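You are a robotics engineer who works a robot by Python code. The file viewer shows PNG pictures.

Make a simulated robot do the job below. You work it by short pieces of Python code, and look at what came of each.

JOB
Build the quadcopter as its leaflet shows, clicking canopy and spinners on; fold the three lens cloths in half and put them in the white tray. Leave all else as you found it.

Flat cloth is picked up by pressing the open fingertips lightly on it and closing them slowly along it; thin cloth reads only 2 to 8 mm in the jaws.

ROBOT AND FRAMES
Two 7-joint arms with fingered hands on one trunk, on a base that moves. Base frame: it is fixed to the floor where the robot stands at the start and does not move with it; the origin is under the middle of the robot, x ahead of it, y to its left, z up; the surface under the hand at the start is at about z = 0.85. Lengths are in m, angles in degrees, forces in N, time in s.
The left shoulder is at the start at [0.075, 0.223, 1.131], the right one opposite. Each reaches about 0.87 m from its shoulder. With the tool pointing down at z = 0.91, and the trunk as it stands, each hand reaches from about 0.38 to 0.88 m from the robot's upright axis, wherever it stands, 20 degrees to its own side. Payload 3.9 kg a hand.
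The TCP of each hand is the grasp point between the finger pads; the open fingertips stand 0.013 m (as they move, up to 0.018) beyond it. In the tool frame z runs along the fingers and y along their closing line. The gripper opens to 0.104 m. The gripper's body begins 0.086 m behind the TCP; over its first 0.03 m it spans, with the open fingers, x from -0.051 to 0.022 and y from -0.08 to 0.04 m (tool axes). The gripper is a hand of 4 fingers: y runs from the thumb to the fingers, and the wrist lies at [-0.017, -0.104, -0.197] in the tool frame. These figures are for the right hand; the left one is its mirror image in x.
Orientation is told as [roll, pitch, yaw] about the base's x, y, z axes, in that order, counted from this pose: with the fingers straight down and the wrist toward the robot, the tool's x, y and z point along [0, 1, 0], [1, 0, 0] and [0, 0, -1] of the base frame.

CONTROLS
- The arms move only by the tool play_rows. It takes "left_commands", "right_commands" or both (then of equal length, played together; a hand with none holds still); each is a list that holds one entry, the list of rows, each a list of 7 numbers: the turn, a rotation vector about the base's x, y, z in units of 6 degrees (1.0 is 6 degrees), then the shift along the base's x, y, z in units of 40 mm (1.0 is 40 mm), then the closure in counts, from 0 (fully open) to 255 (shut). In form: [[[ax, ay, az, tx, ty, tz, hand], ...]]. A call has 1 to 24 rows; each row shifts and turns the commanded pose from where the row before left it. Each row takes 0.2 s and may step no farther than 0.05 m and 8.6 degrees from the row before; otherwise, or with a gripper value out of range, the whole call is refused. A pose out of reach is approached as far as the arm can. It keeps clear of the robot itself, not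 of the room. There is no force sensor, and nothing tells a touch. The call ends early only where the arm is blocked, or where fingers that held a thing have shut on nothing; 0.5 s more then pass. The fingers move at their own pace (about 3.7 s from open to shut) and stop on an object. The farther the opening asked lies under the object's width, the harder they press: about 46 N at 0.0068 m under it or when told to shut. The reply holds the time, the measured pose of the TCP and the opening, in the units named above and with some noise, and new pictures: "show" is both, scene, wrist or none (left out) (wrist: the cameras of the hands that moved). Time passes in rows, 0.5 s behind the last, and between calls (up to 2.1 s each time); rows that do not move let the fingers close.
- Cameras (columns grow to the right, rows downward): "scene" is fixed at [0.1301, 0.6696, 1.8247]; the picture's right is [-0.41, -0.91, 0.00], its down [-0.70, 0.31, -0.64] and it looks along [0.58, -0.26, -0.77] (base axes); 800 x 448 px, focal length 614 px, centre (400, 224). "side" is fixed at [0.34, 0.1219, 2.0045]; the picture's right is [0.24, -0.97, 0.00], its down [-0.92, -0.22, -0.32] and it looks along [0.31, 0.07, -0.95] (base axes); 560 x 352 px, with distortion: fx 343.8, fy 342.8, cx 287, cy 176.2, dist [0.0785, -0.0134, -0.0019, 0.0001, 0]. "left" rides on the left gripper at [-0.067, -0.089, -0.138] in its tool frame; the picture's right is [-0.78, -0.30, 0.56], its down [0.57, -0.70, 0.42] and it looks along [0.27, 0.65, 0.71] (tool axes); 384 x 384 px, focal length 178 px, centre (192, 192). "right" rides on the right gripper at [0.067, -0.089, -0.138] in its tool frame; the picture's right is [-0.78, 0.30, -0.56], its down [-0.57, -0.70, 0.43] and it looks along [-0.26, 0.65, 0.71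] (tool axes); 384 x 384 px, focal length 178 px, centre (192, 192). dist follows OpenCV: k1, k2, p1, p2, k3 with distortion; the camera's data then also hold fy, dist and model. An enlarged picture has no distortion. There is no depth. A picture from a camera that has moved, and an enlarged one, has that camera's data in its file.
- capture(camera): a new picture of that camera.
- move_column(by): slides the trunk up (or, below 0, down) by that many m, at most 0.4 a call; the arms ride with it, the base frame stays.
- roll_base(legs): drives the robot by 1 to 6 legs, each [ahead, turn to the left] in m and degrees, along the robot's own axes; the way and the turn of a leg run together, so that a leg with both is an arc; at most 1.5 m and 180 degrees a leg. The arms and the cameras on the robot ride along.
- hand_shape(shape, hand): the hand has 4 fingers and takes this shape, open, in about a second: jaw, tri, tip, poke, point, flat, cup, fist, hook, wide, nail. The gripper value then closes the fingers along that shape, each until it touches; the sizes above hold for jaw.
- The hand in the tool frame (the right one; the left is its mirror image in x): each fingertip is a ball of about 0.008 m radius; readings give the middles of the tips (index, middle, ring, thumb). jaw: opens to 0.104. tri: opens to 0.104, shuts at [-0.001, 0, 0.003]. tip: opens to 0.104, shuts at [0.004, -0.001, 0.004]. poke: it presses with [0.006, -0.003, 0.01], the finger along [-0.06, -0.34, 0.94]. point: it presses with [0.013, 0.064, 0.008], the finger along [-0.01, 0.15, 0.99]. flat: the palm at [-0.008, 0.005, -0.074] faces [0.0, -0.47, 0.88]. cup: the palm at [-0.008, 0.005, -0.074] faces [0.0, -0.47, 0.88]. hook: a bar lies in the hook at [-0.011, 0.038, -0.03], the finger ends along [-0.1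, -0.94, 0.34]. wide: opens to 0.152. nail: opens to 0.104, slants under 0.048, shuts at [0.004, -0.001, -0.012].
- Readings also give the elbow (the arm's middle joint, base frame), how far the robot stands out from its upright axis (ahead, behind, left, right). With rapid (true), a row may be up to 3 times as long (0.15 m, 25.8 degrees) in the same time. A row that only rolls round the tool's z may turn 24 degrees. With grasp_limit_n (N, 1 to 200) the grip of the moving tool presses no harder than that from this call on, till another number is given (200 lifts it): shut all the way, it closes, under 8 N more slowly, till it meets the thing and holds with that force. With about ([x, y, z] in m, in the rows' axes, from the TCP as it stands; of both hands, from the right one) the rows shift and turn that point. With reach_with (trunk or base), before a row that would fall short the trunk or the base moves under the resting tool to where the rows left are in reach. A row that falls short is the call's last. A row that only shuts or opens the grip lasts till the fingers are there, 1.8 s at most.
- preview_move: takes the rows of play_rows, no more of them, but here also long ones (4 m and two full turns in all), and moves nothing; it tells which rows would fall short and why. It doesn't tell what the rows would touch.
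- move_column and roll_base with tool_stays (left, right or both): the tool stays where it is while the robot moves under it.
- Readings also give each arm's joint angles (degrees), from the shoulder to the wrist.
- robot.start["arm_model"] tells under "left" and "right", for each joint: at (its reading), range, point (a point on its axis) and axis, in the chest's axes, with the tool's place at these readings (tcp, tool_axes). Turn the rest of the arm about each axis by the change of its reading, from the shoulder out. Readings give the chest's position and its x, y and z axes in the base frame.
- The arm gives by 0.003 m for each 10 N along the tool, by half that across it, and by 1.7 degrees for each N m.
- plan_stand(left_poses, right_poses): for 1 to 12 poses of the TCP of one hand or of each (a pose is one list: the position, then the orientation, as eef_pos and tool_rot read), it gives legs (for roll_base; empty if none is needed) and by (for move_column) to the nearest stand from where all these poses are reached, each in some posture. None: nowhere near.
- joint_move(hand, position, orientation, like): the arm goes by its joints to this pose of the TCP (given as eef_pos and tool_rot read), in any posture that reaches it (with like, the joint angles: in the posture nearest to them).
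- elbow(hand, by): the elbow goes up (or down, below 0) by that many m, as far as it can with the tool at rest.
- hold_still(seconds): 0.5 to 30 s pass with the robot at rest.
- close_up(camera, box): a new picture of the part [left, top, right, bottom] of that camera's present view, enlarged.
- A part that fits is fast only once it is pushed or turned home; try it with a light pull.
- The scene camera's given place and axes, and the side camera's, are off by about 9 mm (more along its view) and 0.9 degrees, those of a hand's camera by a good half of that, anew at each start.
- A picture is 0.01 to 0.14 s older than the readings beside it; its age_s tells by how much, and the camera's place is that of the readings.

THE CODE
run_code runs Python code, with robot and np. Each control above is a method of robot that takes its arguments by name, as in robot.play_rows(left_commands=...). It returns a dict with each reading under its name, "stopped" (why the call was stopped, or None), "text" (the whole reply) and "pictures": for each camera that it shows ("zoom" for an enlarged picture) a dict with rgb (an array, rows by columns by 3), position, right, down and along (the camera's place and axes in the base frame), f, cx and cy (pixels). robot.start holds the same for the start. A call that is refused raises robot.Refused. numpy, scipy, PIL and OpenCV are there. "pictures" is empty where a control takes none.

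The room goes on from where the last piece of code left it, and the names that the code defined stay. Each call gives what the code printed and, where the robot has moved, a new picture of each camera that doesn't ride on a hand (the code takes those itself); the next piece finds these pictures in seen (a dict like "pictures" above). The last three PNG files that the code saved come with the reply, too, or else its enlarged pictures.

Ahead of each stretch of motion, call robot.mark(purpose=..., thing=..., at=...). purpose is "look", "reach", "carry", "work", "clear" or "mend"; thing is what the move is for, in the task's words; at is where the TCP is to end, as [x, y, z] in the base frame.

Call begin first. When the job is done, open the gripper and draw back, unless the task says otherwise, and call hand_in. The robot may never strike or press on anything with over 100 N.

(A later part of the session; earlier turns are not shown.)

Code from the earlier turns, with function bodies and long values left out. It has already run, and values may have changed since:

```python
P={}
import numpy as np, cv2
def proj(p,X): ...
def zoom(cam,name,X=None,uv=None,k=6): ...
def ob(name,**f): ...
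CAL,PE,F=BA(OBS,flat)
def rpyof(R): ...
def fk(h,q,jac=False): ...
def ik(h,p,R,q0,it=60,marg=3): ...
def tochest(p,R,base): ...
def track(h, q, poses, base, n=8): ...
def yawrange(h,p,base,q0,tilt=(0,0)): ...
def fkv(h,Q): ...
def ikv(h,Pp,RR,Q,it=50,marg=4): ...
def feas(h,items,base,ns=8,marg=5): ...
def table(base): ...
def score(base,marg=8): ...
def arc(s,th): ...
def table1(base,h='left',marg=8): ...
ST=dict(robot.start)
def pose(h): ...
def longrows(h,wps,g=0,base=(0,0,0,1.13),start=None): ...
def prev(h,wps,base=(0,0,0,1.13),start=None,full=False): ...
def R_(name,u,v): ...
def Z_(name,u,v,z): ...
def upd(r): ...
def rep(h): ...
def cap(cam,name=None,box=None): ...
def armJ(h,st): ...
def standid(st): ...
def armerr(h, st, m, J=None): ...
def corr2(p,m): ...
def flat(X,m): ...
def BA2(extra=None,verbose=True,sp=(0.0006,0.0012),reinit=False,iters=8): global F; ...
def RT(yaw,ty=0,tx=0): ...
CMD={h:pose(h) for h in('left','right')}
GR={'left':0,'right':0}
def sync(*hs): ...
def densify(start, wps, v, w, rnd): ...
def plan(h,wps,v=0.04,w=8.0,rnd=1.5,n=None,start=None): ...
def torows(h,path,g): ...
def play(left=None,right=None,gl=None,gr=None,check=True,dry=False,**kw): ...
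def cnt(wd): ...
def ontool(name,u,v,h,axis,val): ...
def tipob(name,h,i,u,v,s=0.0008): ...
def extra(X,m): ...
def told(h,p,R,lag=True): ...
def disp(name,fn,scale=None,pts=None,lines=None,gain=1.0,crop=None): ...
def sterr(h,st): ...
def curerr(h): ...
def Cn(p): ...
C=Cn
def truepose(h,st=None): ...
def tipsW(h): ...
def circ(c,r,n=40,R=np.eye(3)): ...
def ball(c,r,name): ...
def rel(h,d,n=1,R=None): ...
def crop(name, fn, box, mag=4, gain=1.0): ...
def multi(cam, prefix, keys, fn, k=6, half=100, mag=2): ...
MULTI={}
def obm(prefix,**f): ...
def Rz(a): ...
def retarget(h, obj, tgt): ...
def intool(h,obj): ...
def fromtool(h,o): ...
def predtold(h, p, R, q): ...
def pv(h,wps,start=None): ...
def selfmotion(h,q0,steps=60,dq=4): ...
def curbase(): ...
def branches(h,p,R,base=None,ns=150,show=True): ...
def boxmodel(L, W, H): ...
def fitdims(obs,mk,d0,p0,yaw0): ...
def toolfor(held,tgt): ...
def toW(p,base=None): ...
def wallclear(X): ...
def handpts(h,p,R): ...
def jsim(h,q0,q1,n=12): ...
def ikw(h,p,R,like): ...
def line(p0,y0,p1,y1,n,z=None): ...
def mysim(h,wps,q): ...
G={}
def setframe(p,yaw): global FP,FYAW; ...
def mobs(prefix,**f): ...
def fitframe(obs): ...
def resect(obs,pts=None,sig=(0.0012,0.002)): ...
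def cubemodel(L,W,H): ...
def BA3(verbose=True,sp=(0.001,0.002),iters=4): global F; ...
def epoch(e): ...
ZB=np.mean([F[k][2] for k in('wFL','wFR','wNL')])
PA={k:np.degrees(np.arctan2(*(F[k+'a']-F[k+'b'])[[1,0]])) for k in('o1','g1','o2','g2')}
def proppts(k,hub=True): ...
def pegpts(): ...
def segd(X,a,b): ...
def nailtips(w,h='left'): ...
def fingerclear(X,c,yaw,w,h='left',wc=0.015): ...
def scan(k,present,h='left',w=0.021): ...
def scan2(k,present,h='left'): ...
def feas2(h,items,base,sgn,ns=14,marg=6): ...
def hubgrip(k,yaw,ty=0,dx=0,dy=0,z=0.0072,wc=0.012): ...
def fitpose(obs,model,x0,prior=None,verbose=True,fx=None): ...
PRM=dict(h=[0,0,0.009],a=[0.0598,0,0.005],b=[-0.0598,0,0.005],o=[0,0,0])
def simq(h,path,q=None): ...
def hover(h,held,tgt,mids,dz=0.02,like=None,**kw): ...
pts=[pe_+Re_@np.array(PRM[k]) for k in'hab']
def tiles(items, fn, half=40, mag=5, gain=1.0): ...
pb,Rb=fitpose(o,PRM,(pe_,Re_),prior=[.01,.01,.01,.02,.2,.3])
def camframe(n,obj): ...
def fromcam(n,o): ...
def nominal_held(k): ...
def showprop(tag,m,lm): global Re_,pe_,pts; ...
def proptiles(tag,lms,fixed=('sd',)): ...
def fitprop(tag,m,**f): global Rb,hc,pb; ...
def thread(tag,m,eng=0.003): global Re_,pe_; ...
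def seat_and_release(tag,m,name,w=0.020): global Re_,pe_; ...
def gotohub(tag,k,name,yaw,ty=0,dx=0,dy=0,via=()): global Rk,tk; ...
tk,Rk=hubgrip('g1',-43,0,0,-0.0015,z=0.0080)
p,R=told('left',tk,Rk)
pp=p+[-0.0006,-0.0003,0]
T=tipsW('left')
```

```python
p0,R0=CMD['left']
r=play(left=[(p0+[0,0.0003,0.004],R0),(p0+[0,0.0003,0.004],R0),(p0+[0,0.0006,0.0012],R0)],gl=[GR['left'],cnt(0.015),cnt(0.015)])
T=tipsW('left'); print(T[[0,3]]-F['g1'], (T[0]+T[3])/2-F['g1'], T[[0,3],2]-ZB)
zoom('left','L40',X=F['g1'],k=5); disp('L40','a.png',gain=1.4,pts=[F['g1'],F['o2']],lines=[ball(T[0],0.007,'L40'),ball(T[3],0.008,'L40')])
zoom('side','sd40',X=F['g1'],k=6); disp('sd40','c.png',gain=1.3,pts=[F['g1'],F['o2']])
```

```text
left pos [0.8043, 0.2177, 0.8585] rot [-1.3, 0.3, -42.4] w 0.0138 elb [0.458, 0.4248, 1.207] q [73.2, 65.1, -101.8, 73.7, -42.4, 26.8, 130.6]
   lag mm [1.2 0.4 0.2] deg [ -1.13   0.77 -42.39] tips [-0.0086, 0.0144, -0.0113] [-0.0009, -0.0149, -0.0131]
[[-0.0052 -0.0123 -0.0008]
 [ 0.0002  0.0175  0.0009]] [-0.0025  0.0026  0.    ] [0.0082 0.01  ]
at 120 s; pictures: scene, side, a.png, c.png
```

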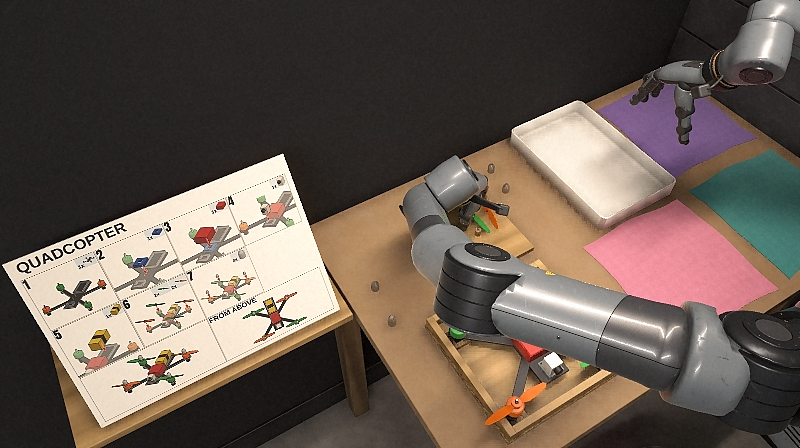

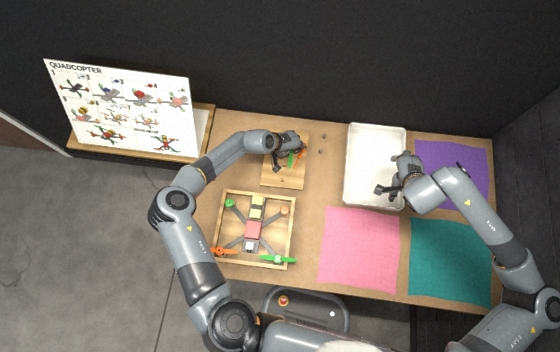

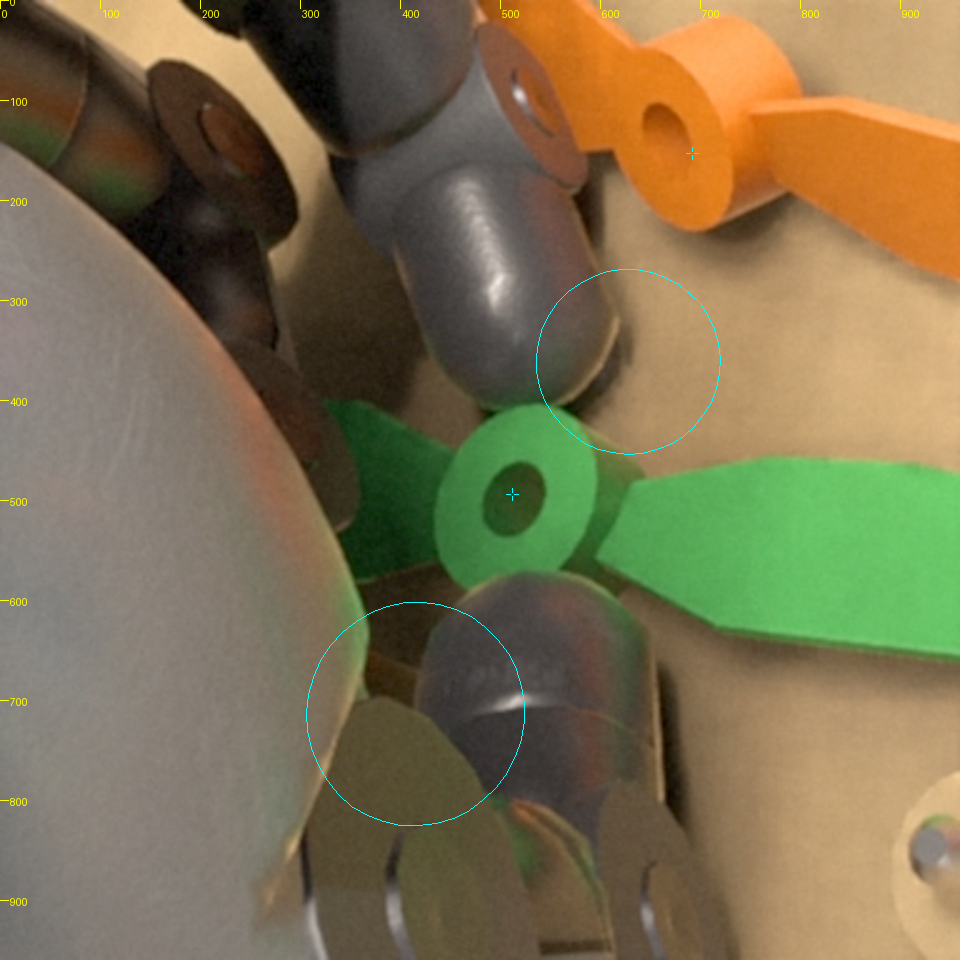

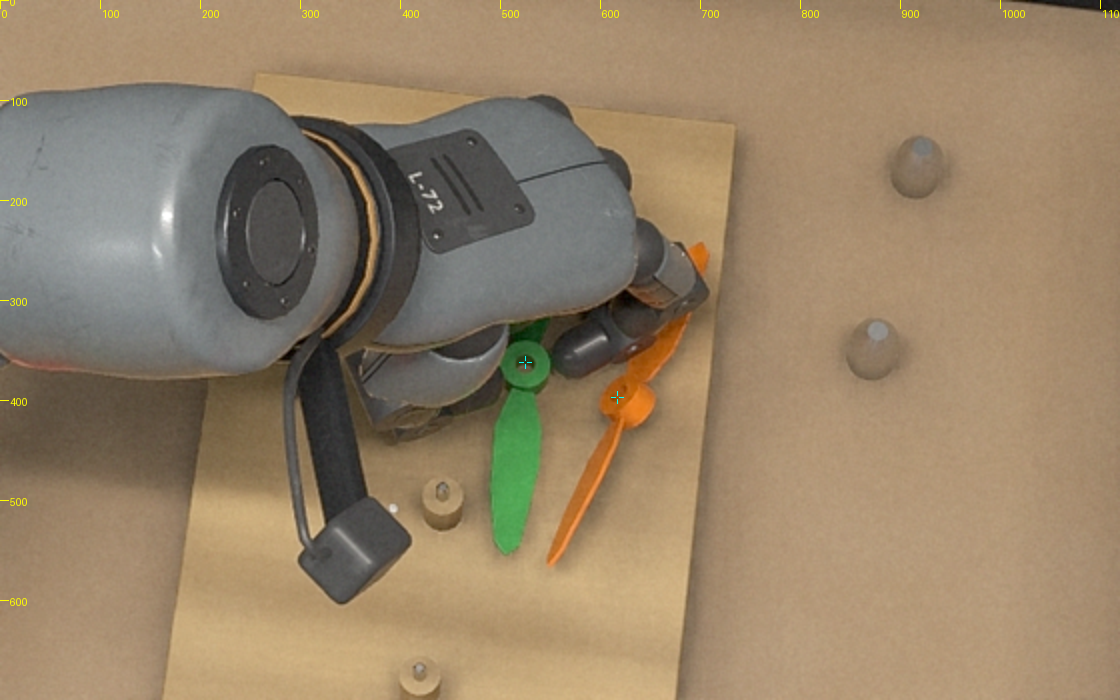

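```python
R0=np.array([[0,1.,0],[1,0,0],[0,0,-1]])
print(rpyof(CMD['left'][1]), ST['left_tool_rot'])
T=tipsW('left'); print(T[[0,3]]-F['g1'], (T[0]+T[3])/2-F['g1'], T[[0,3],2]-ZB)
```

```text
[ -1.392    0.1263 -42.3085] [-1.3, 0.3, -42.4]
[[ 0.0066 -0.0134 -0.001 ]
 [-0.0096  0.0122  0.0009]] [-0.0015 -0.0006 -0.0001] [0.008  0.0099]
at 120 s; pictures: none, as the robot has not moved
```

```python
r=play(left=rel('left',[0,0.0002,-0.0002],1)*3,gl=[GR['left'],255,255][1:],grasp_limit_n=6)
T=tipsW('left'); print(T[[0,3]]-F['g1'], (T[0]+T[3])/2-F['g1'], T[[0,3],2]-ZB)
zoom('left','L41',X=F['g1'],k=5); disp('L41','a.png',gain=1.4,pts=[F['g1'],F['o2']],lines=[ball(T[0],0.007,'L41'),ball(T[3],0.008,'L41')])
zoom('side','sd41',X=F['g1'],k=6); disp('sd41','c.png',gain=1.3,pts=[F['g1'],F['o2']])
```

```text
left pos [0.8043, 0.2178, 0.8582] rot [-1.3, 0.3, -42.4] w 0.0108 elb [0.458, 0.4248, 1.207] q [73.2, 65.1, -101.8, 73.7, -42.5, 26.8, 130.6]
   lag mm [1.2 0.3 0.1] deg [ 0.19  0.07 -0.09] tips [-0.0076, 0.0129, -0.0118] [0.0, -0.0133, -0.0137]
[[ 0.0062 -0.0116 -0.0008]
 [-0.0078  0.0119  0.0012]] [-0.0008  0.0002  0.0002] [0.0082 0.0102]
at 121 s; pictures: scene, side, a.png, c.png
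```

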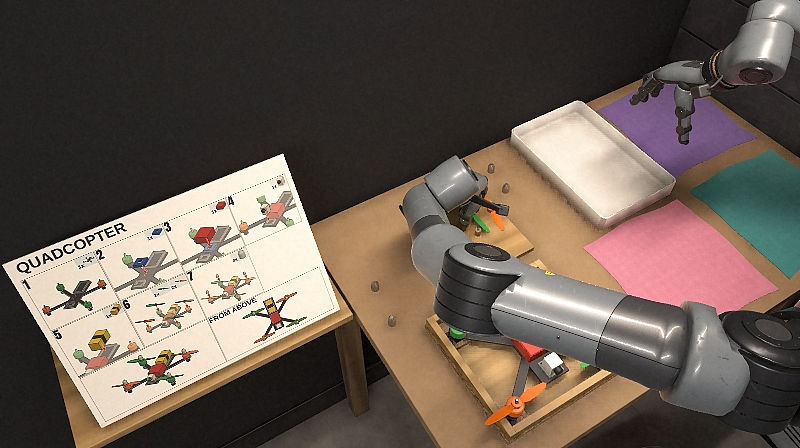

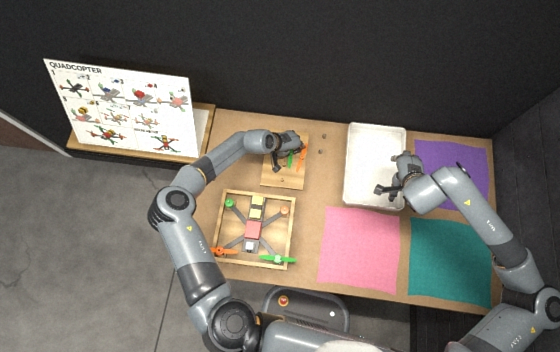

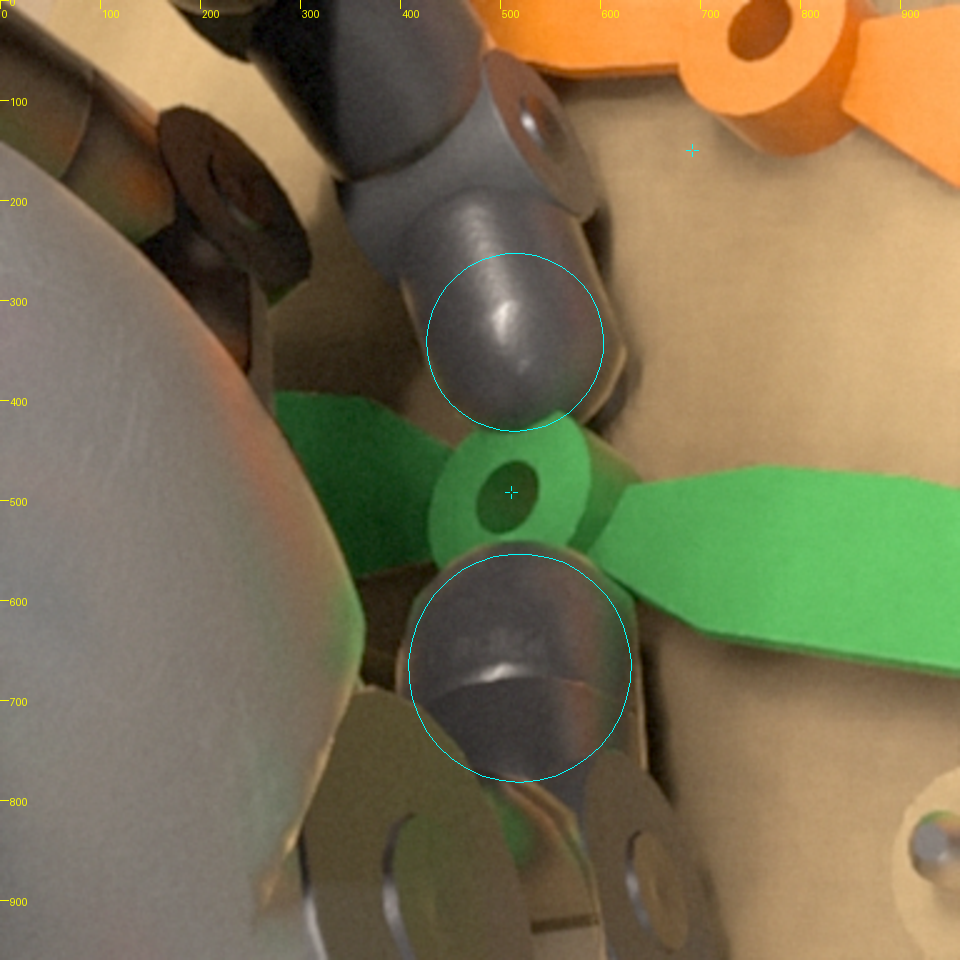

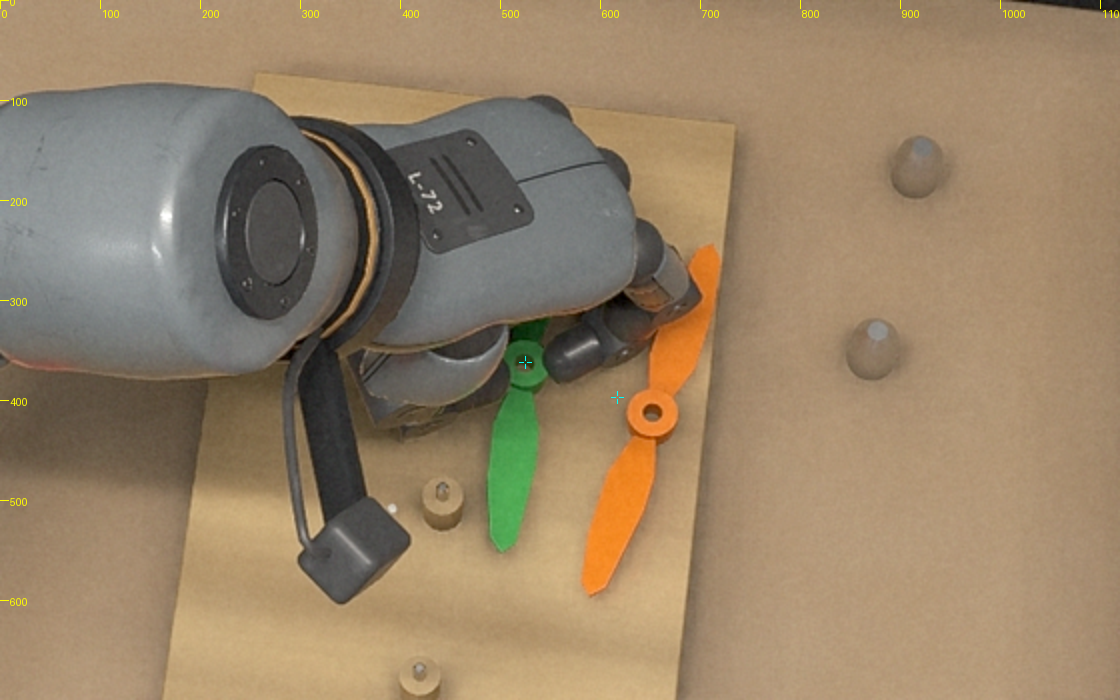

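```python
held=nominal_held('g1'); m='mFL'
lift=rel('left',[0,0,.032],4)
tgt=(G[m]+[0,0,.009],Rz(FYAW-90))
pt,Rt=toolfor(held,tgt); print(pt,rpyof(Rt),G[m])
mids=[(lift[-1][0]+[-0.02,0.01,0.06],lift[-1][1])]
path=lift+hover('left',held,tgt,mids,v=.035,w=8.2,rnd=1.4,start=lift[-1])
print(len(path),play(left=path,dry=True))
print(np.array([np.r_[p,rpyof(R_x)[2]] for p,R_x in path]).round(3))
```

```text
[0.5745 0.361  0.9224] [   0.0761    0.1696 -133.9266] [0.5727 0.3654 0.9173]
19 (19, 'every row is in reach\nleft fingertips at the last pose, as now bent (base frame): [[0.556, 0.359, 0.939], [0.58, 0.358, 0.981], [0.596, 0.347, 0.99], [0.579, 0.372, 0.94]]')
[[   0.803    0.218    0.866  -42.309]
 [   0.803    0.218    0.874  -42.309]
 [   0.803    0.218    0.882  -42.309]
 [   0.803    0.218    0.89   -42.309]
 [   0.799    0.219    0.901  -42.309]
 [   0.789    0.225    0.932  -42.363]
 [   0.774    0.233    0.949  -46.096]
 [   0.756    0.245    0.95   -53.887]
 [   0.737    0.257    0.949  -62.084]
 [   0.717    0.269    0.949  -70.281]
 [   0.698    0.281    0.949  -78.479]
 [   0.679    0.293    0.949  -86.678]
 [   0.659    0.305    0.948  -94.877]
 [   0.64     0.317    0.948 -103.076]
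 [   0.621    0.329    0.948 -111.276]
 [   0.602    0.341    0.947 -119.271]
 [   0.583    0.353    0.947 -127.471]
 [   0.57     0.361    0.937 -132.815]
 [   0.569    0.361    0.927 -133.313]]
at 121 s; pictures: scene, side
```

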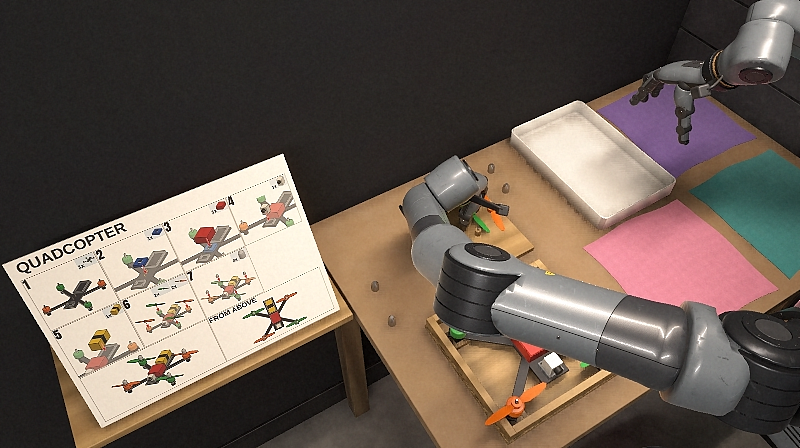

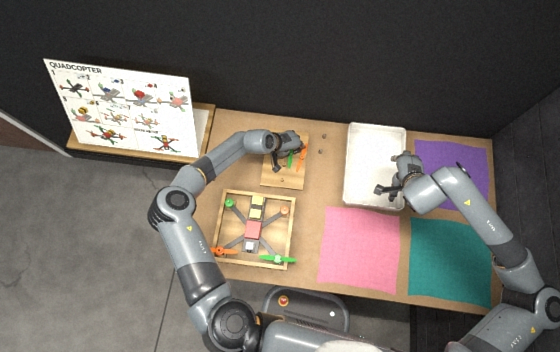

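```python
robot.mark(purpose='carry',thing='green propeller',at=[0.574,0.361,0.9])
r=play(left=path)
showprop('42',m,[])
```

```text
left pos [0.5696, 0.363, 0.9258] rot [0.1, -1.0, -133.5] w 0.0105 elb [0.3459, 0.4909, 1.2568] q [69.1, 92.9, -96.1, 89.8, -46.8, 86.0, 44.2]
   lag mm [ 0.8  1.7 -1.1] deg [-0.07 -0.01 -0.19] tips [-0.0076, 0.0129, -0.0118] [-0.0007, -0.0128, -0.0138]
by grip [0.5728 0.3672 0.9258] [ -0.0138  -0.0429 -84.0307] [0.5727 0.3654 0.9173]
at 126 s; pictures: scene, side, a.png, b.png, c.png
```

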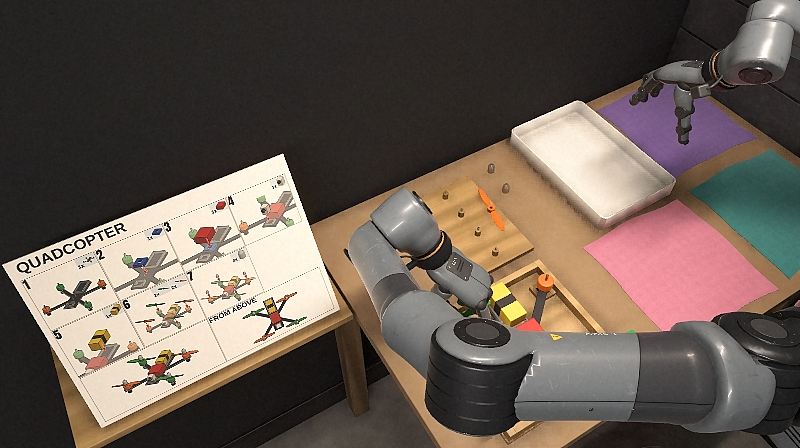

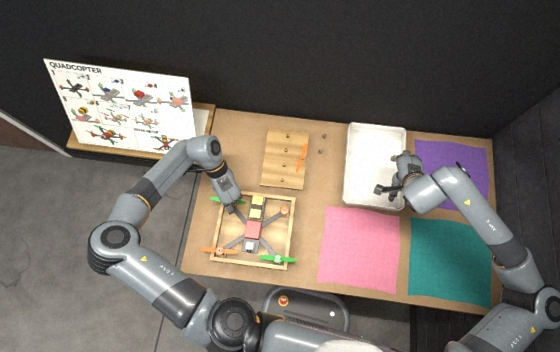

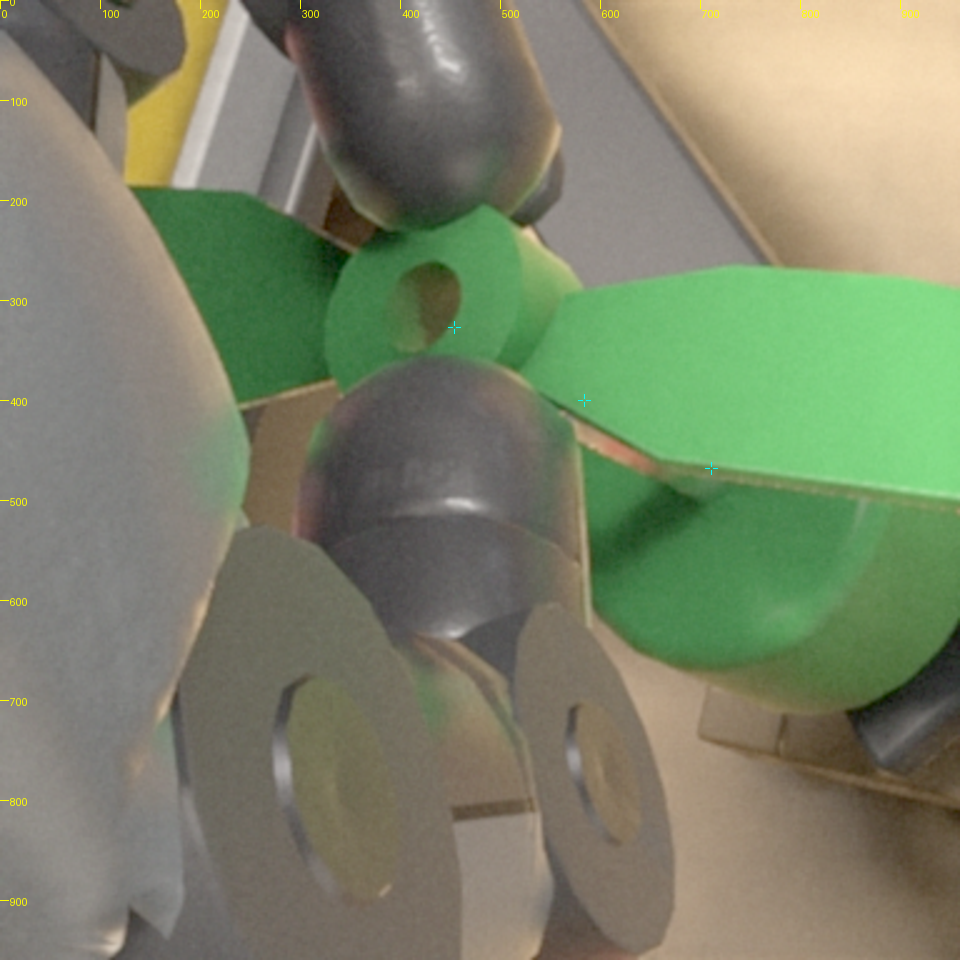

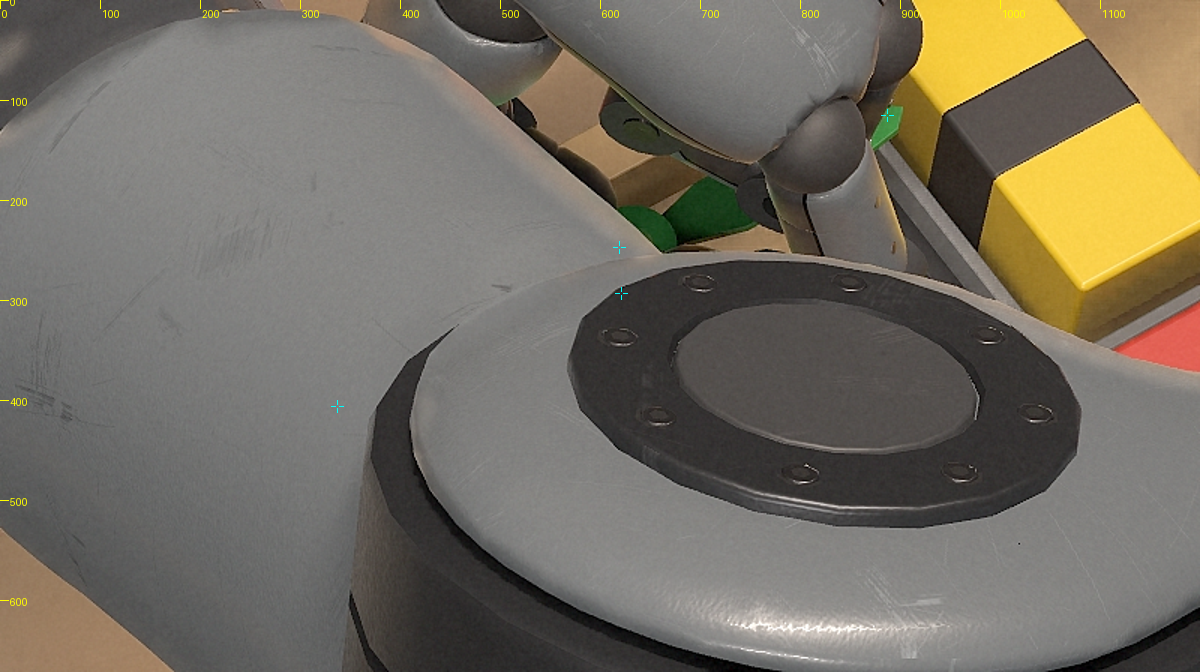

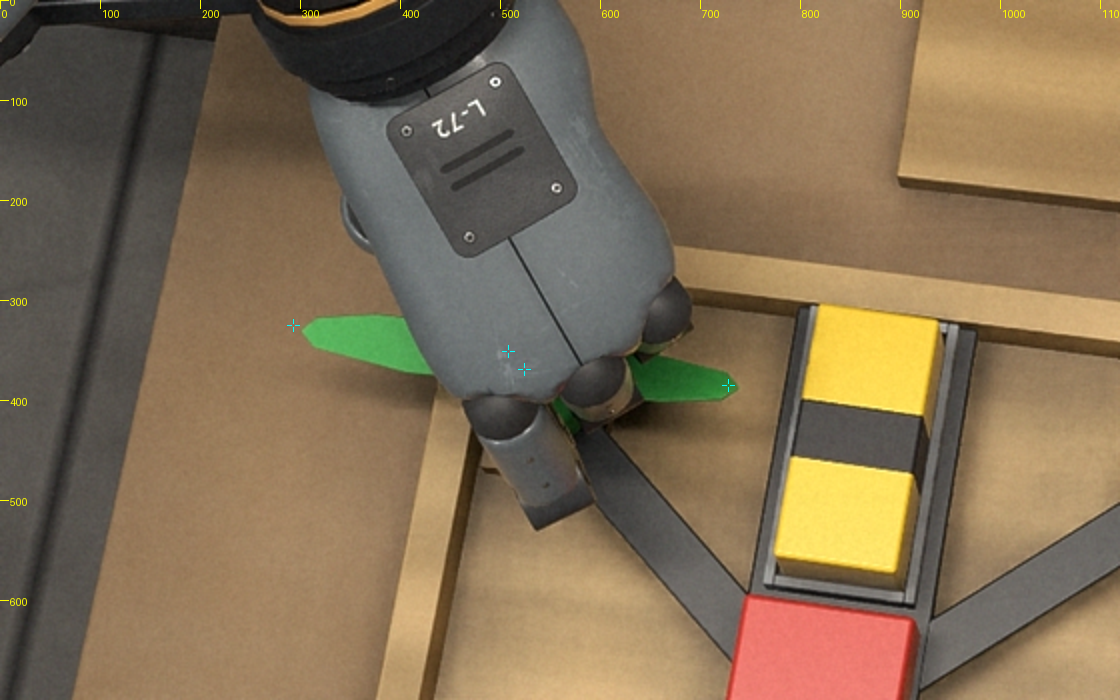

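```python
print(PRM,pts)
zoom('left','L42t',X=pts[2],k=6); P['L42t']['scale']=2.5
tiles([('sd42','asd',pts[1]),('sd42','bsd',pts[2]),('L42t','bL',pts[2]),('L42','hL',pts[0]),('sc42','asc',pts[1])],'a.png',half=66,mag=3,gain=1.5)
lms=[k for k in F if k.endswith('2') and k[0] in 'mpsb' and len(k)==4]; print(lms)
q=C(cap('left','L42w')); print({k:proj(q,F[k]).round(0) for k in lms})
disp('L42w','c.png',gain=1.4,pts=[F[k] for k in lms])
```

```text
{'h': [0, 0, 0.009], 'a': [0.0598, 0, 0.005], 'b': [-0.0598, 0, 0.005], 'o': [0, 0, 0]} [array([0.5728, 0.3672, 0.9348]), array([0.579 , 0.3077, 0.9308]), array([0.5666, 0.4267, 0.9307])]
['mFL2', 'mFR2', 'mNL2', 'mNR2', 'sFL2', 'sFR2', 'sNR2', 'sNL2', 'bNL2', 'bNR2', 'bFR2', 'bFL2', 'pNL2', 'pNR2']
{'mFL2': array([197., 226.]), 'mFR2': array([107., 212.]), 'mNL2': array([228., 109.]), 'mNR2': array([141., 136.]), 'sFL2': array([186., 155.]), 'sFR2': array([173., 157.]), 'sNR2': array([178., 143.]), 'sNL2': array([191., 140.]), 'bNL2': array([176., 196.]), 'bNR2': array([157., 195.]), 'bFR2': array([138., 246.]), 'bFL2': array([158., 252.]), 'pNL2': array([200., 141.]), 'pNR2': array([177., 146.])}
at 126 s; pictures: a.png, c.png
```

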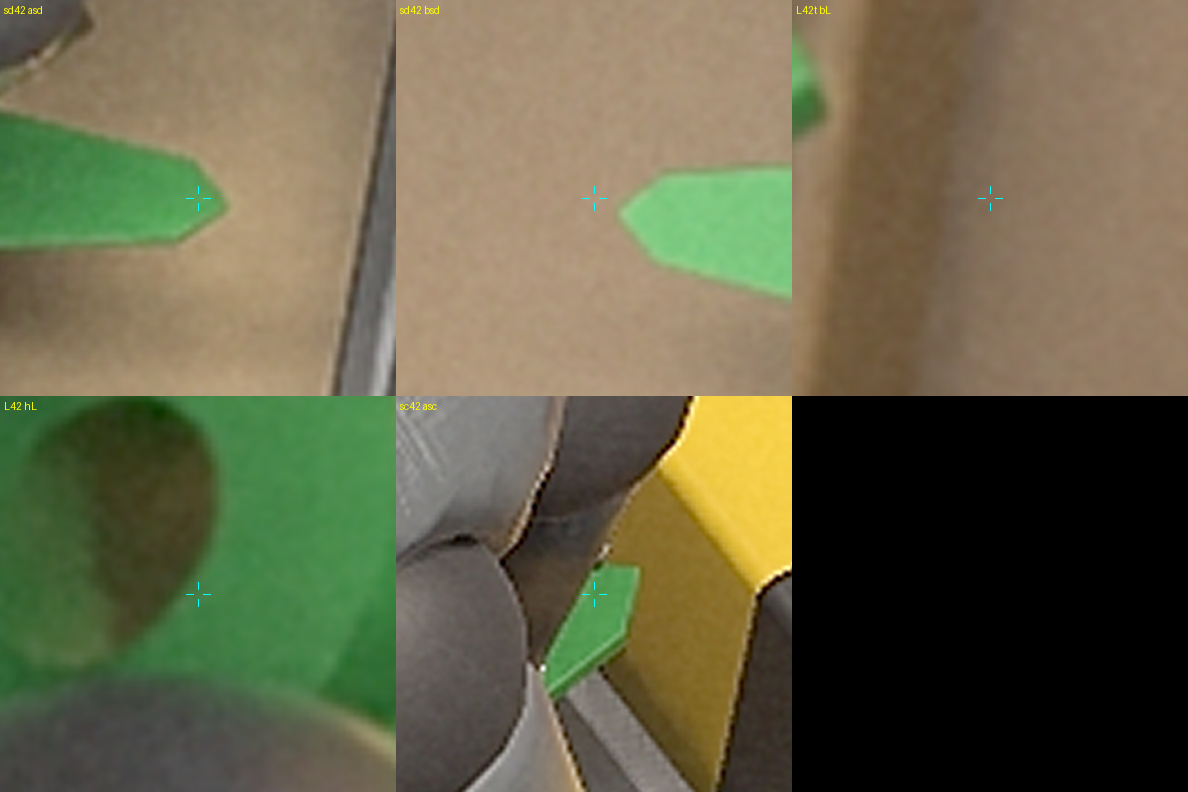

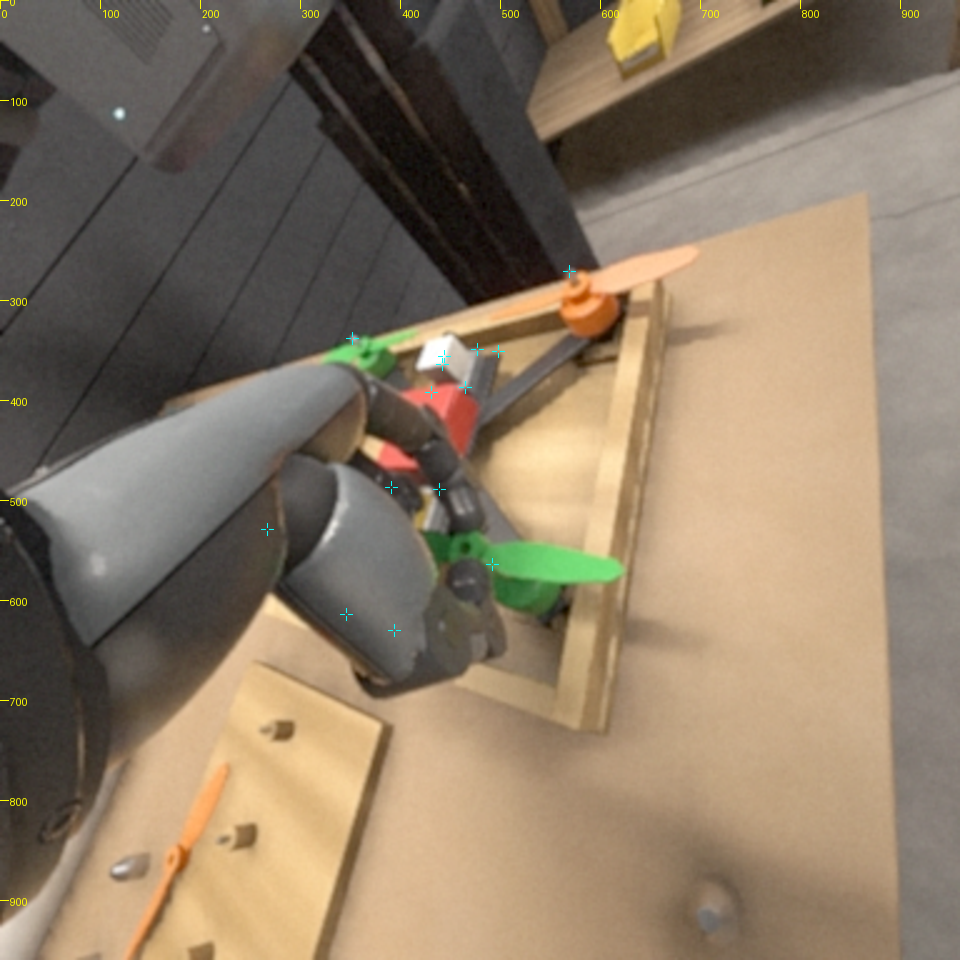

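```python
TT=MULTI['t']
multi('left','L42m',['mNL2','mNR2','pg3','pg4','sp2','pNL2'],'b.png',half=90,mag=2)
```

```text
at 126 s; pictures: b.png
```

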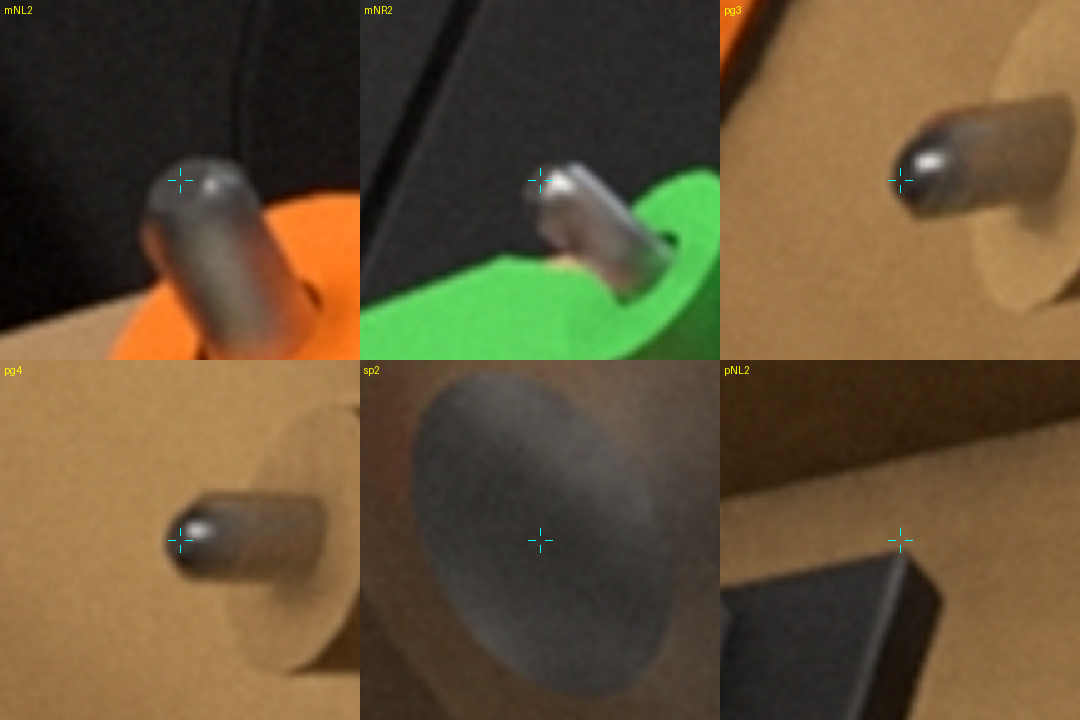

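```python
obm('L42m',mNL2=(188,182),mNR2=(543,181),pg3=(909,176),pg4=(180,541),sp2=(540,536),pNL2=(903,553))
BA3(verbose=False)
MULTI['t']=TT
fitprop('42',m,asd=(229,205),bsd=(618,215),bL=(822,88),hL=(114,531),asc=(638,568))
print(np.degrees(np.arccos(Rb[2,2])))
```

```text
pos [0.5722 0.3641 0.9261] rpy [  1.05  -0.13 -83.44] sd mm [0.15 0.15 0.24] deg [1.04 0.23 0.11] res mm [ 0.07 -0.01  0.41  0.31  0.13 -0.02 -0.25  0.07 -0.02  0.32]
to shaft mm [ 0.467   1.3097 -8.8339] tips [[ 0.0039 -0.0126  0.0081]
 [-0.007   0.0116  0.0097]]
1.0561494192391039
at 126 s; pictures: none, as the robot has not moved
```

```python
thread('43',m)
```

```text
left pos [0.5703, 0.3643, 0.9148] rot [-0.5, -1.7, -133.4] w 0.0105 elb [0.352, 0.4891, 1.2508] q [68.1, 91.2, -96.5, 87.9, -46.5, 85.9, 43.5]
   lag mm [ 1.2  1.6 -0.3] deg [-0.17 -0.15 -0.1 ] tips [-0.0076, 0.0129, -0.0118] [-0.0007, -0.0128, -0.0138]
[0.573  0.3651 0.9152] [-0.3335  0.2993  2.1042]
at 127 s; pictures: scene, side, a.png
```

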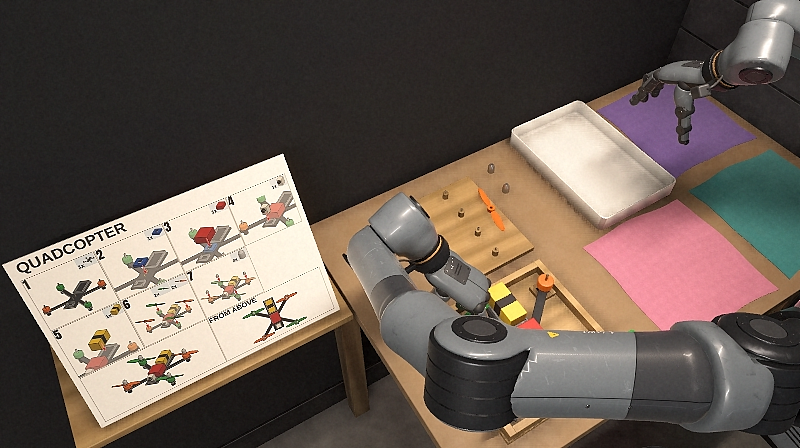

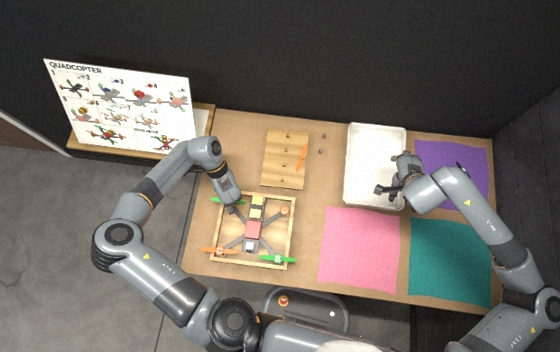

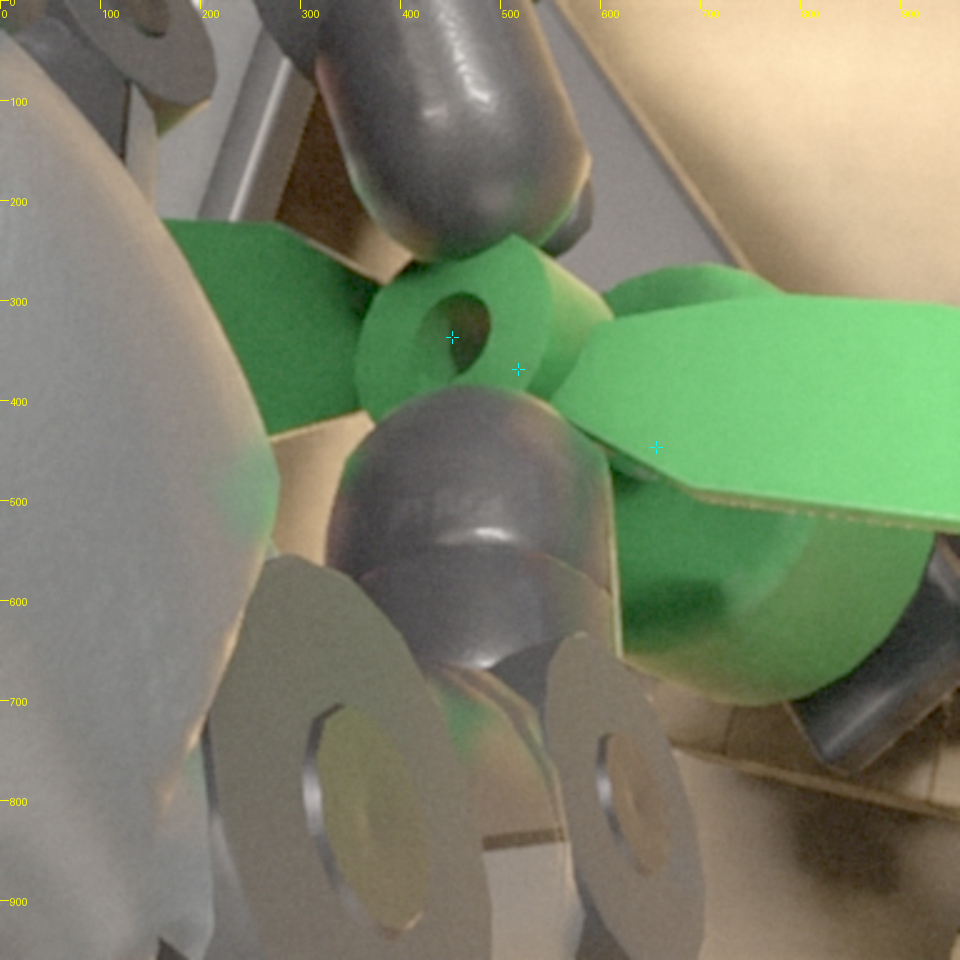

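```python
seat_and_release('44',m,'green propeller',w=0.020)
X=np.array([0.7965,0.1725,0.8701])
zoom('side','sd44',X=X,k=6); disp('sd44','a.png',pts=[X])
zoom('scene','sc44',X=X,k=6); disp('sc44','c.png',pts=[X],gain=1.2)
```

```text
left pos [0.5701, 0.3641, 0.9009] rot [-0.5, -1.8, -133.4] w 0.0105 elb [0.3561, 0.489, 1.2462] q [66.8, 90.0, -96.8, 87.1, -46.6, 84.6, 42.8]
   lag mm [ 1.2  1.3 -0.6] deg [-0.25 -0.08 -0.1 ] tips [-0.0076, 0.0129, -0.0118] [-0.0007, -0.0128, -0.0138]
[0.5728 0.3651 0.9014]
left pos [0.5699, 0.3642, 0.901] rot [-0.5, -1.7, -133.4] w 0.02 elb [0.3561, 0.489, 1.2462] q [66.8, 90.1, -96.8, 87.1, -46.6, 84.6, 42.8]
   lag mm [ 1.   1.4 -0.5] deg [-0.17 -0.15 -0.1 ] tips [-0.0096, 0.0175, -0.0123] [0.0005, -0.0182, -0.0134]
at 130 s; pictures: scene, side, b.png, a.png, c.png
```

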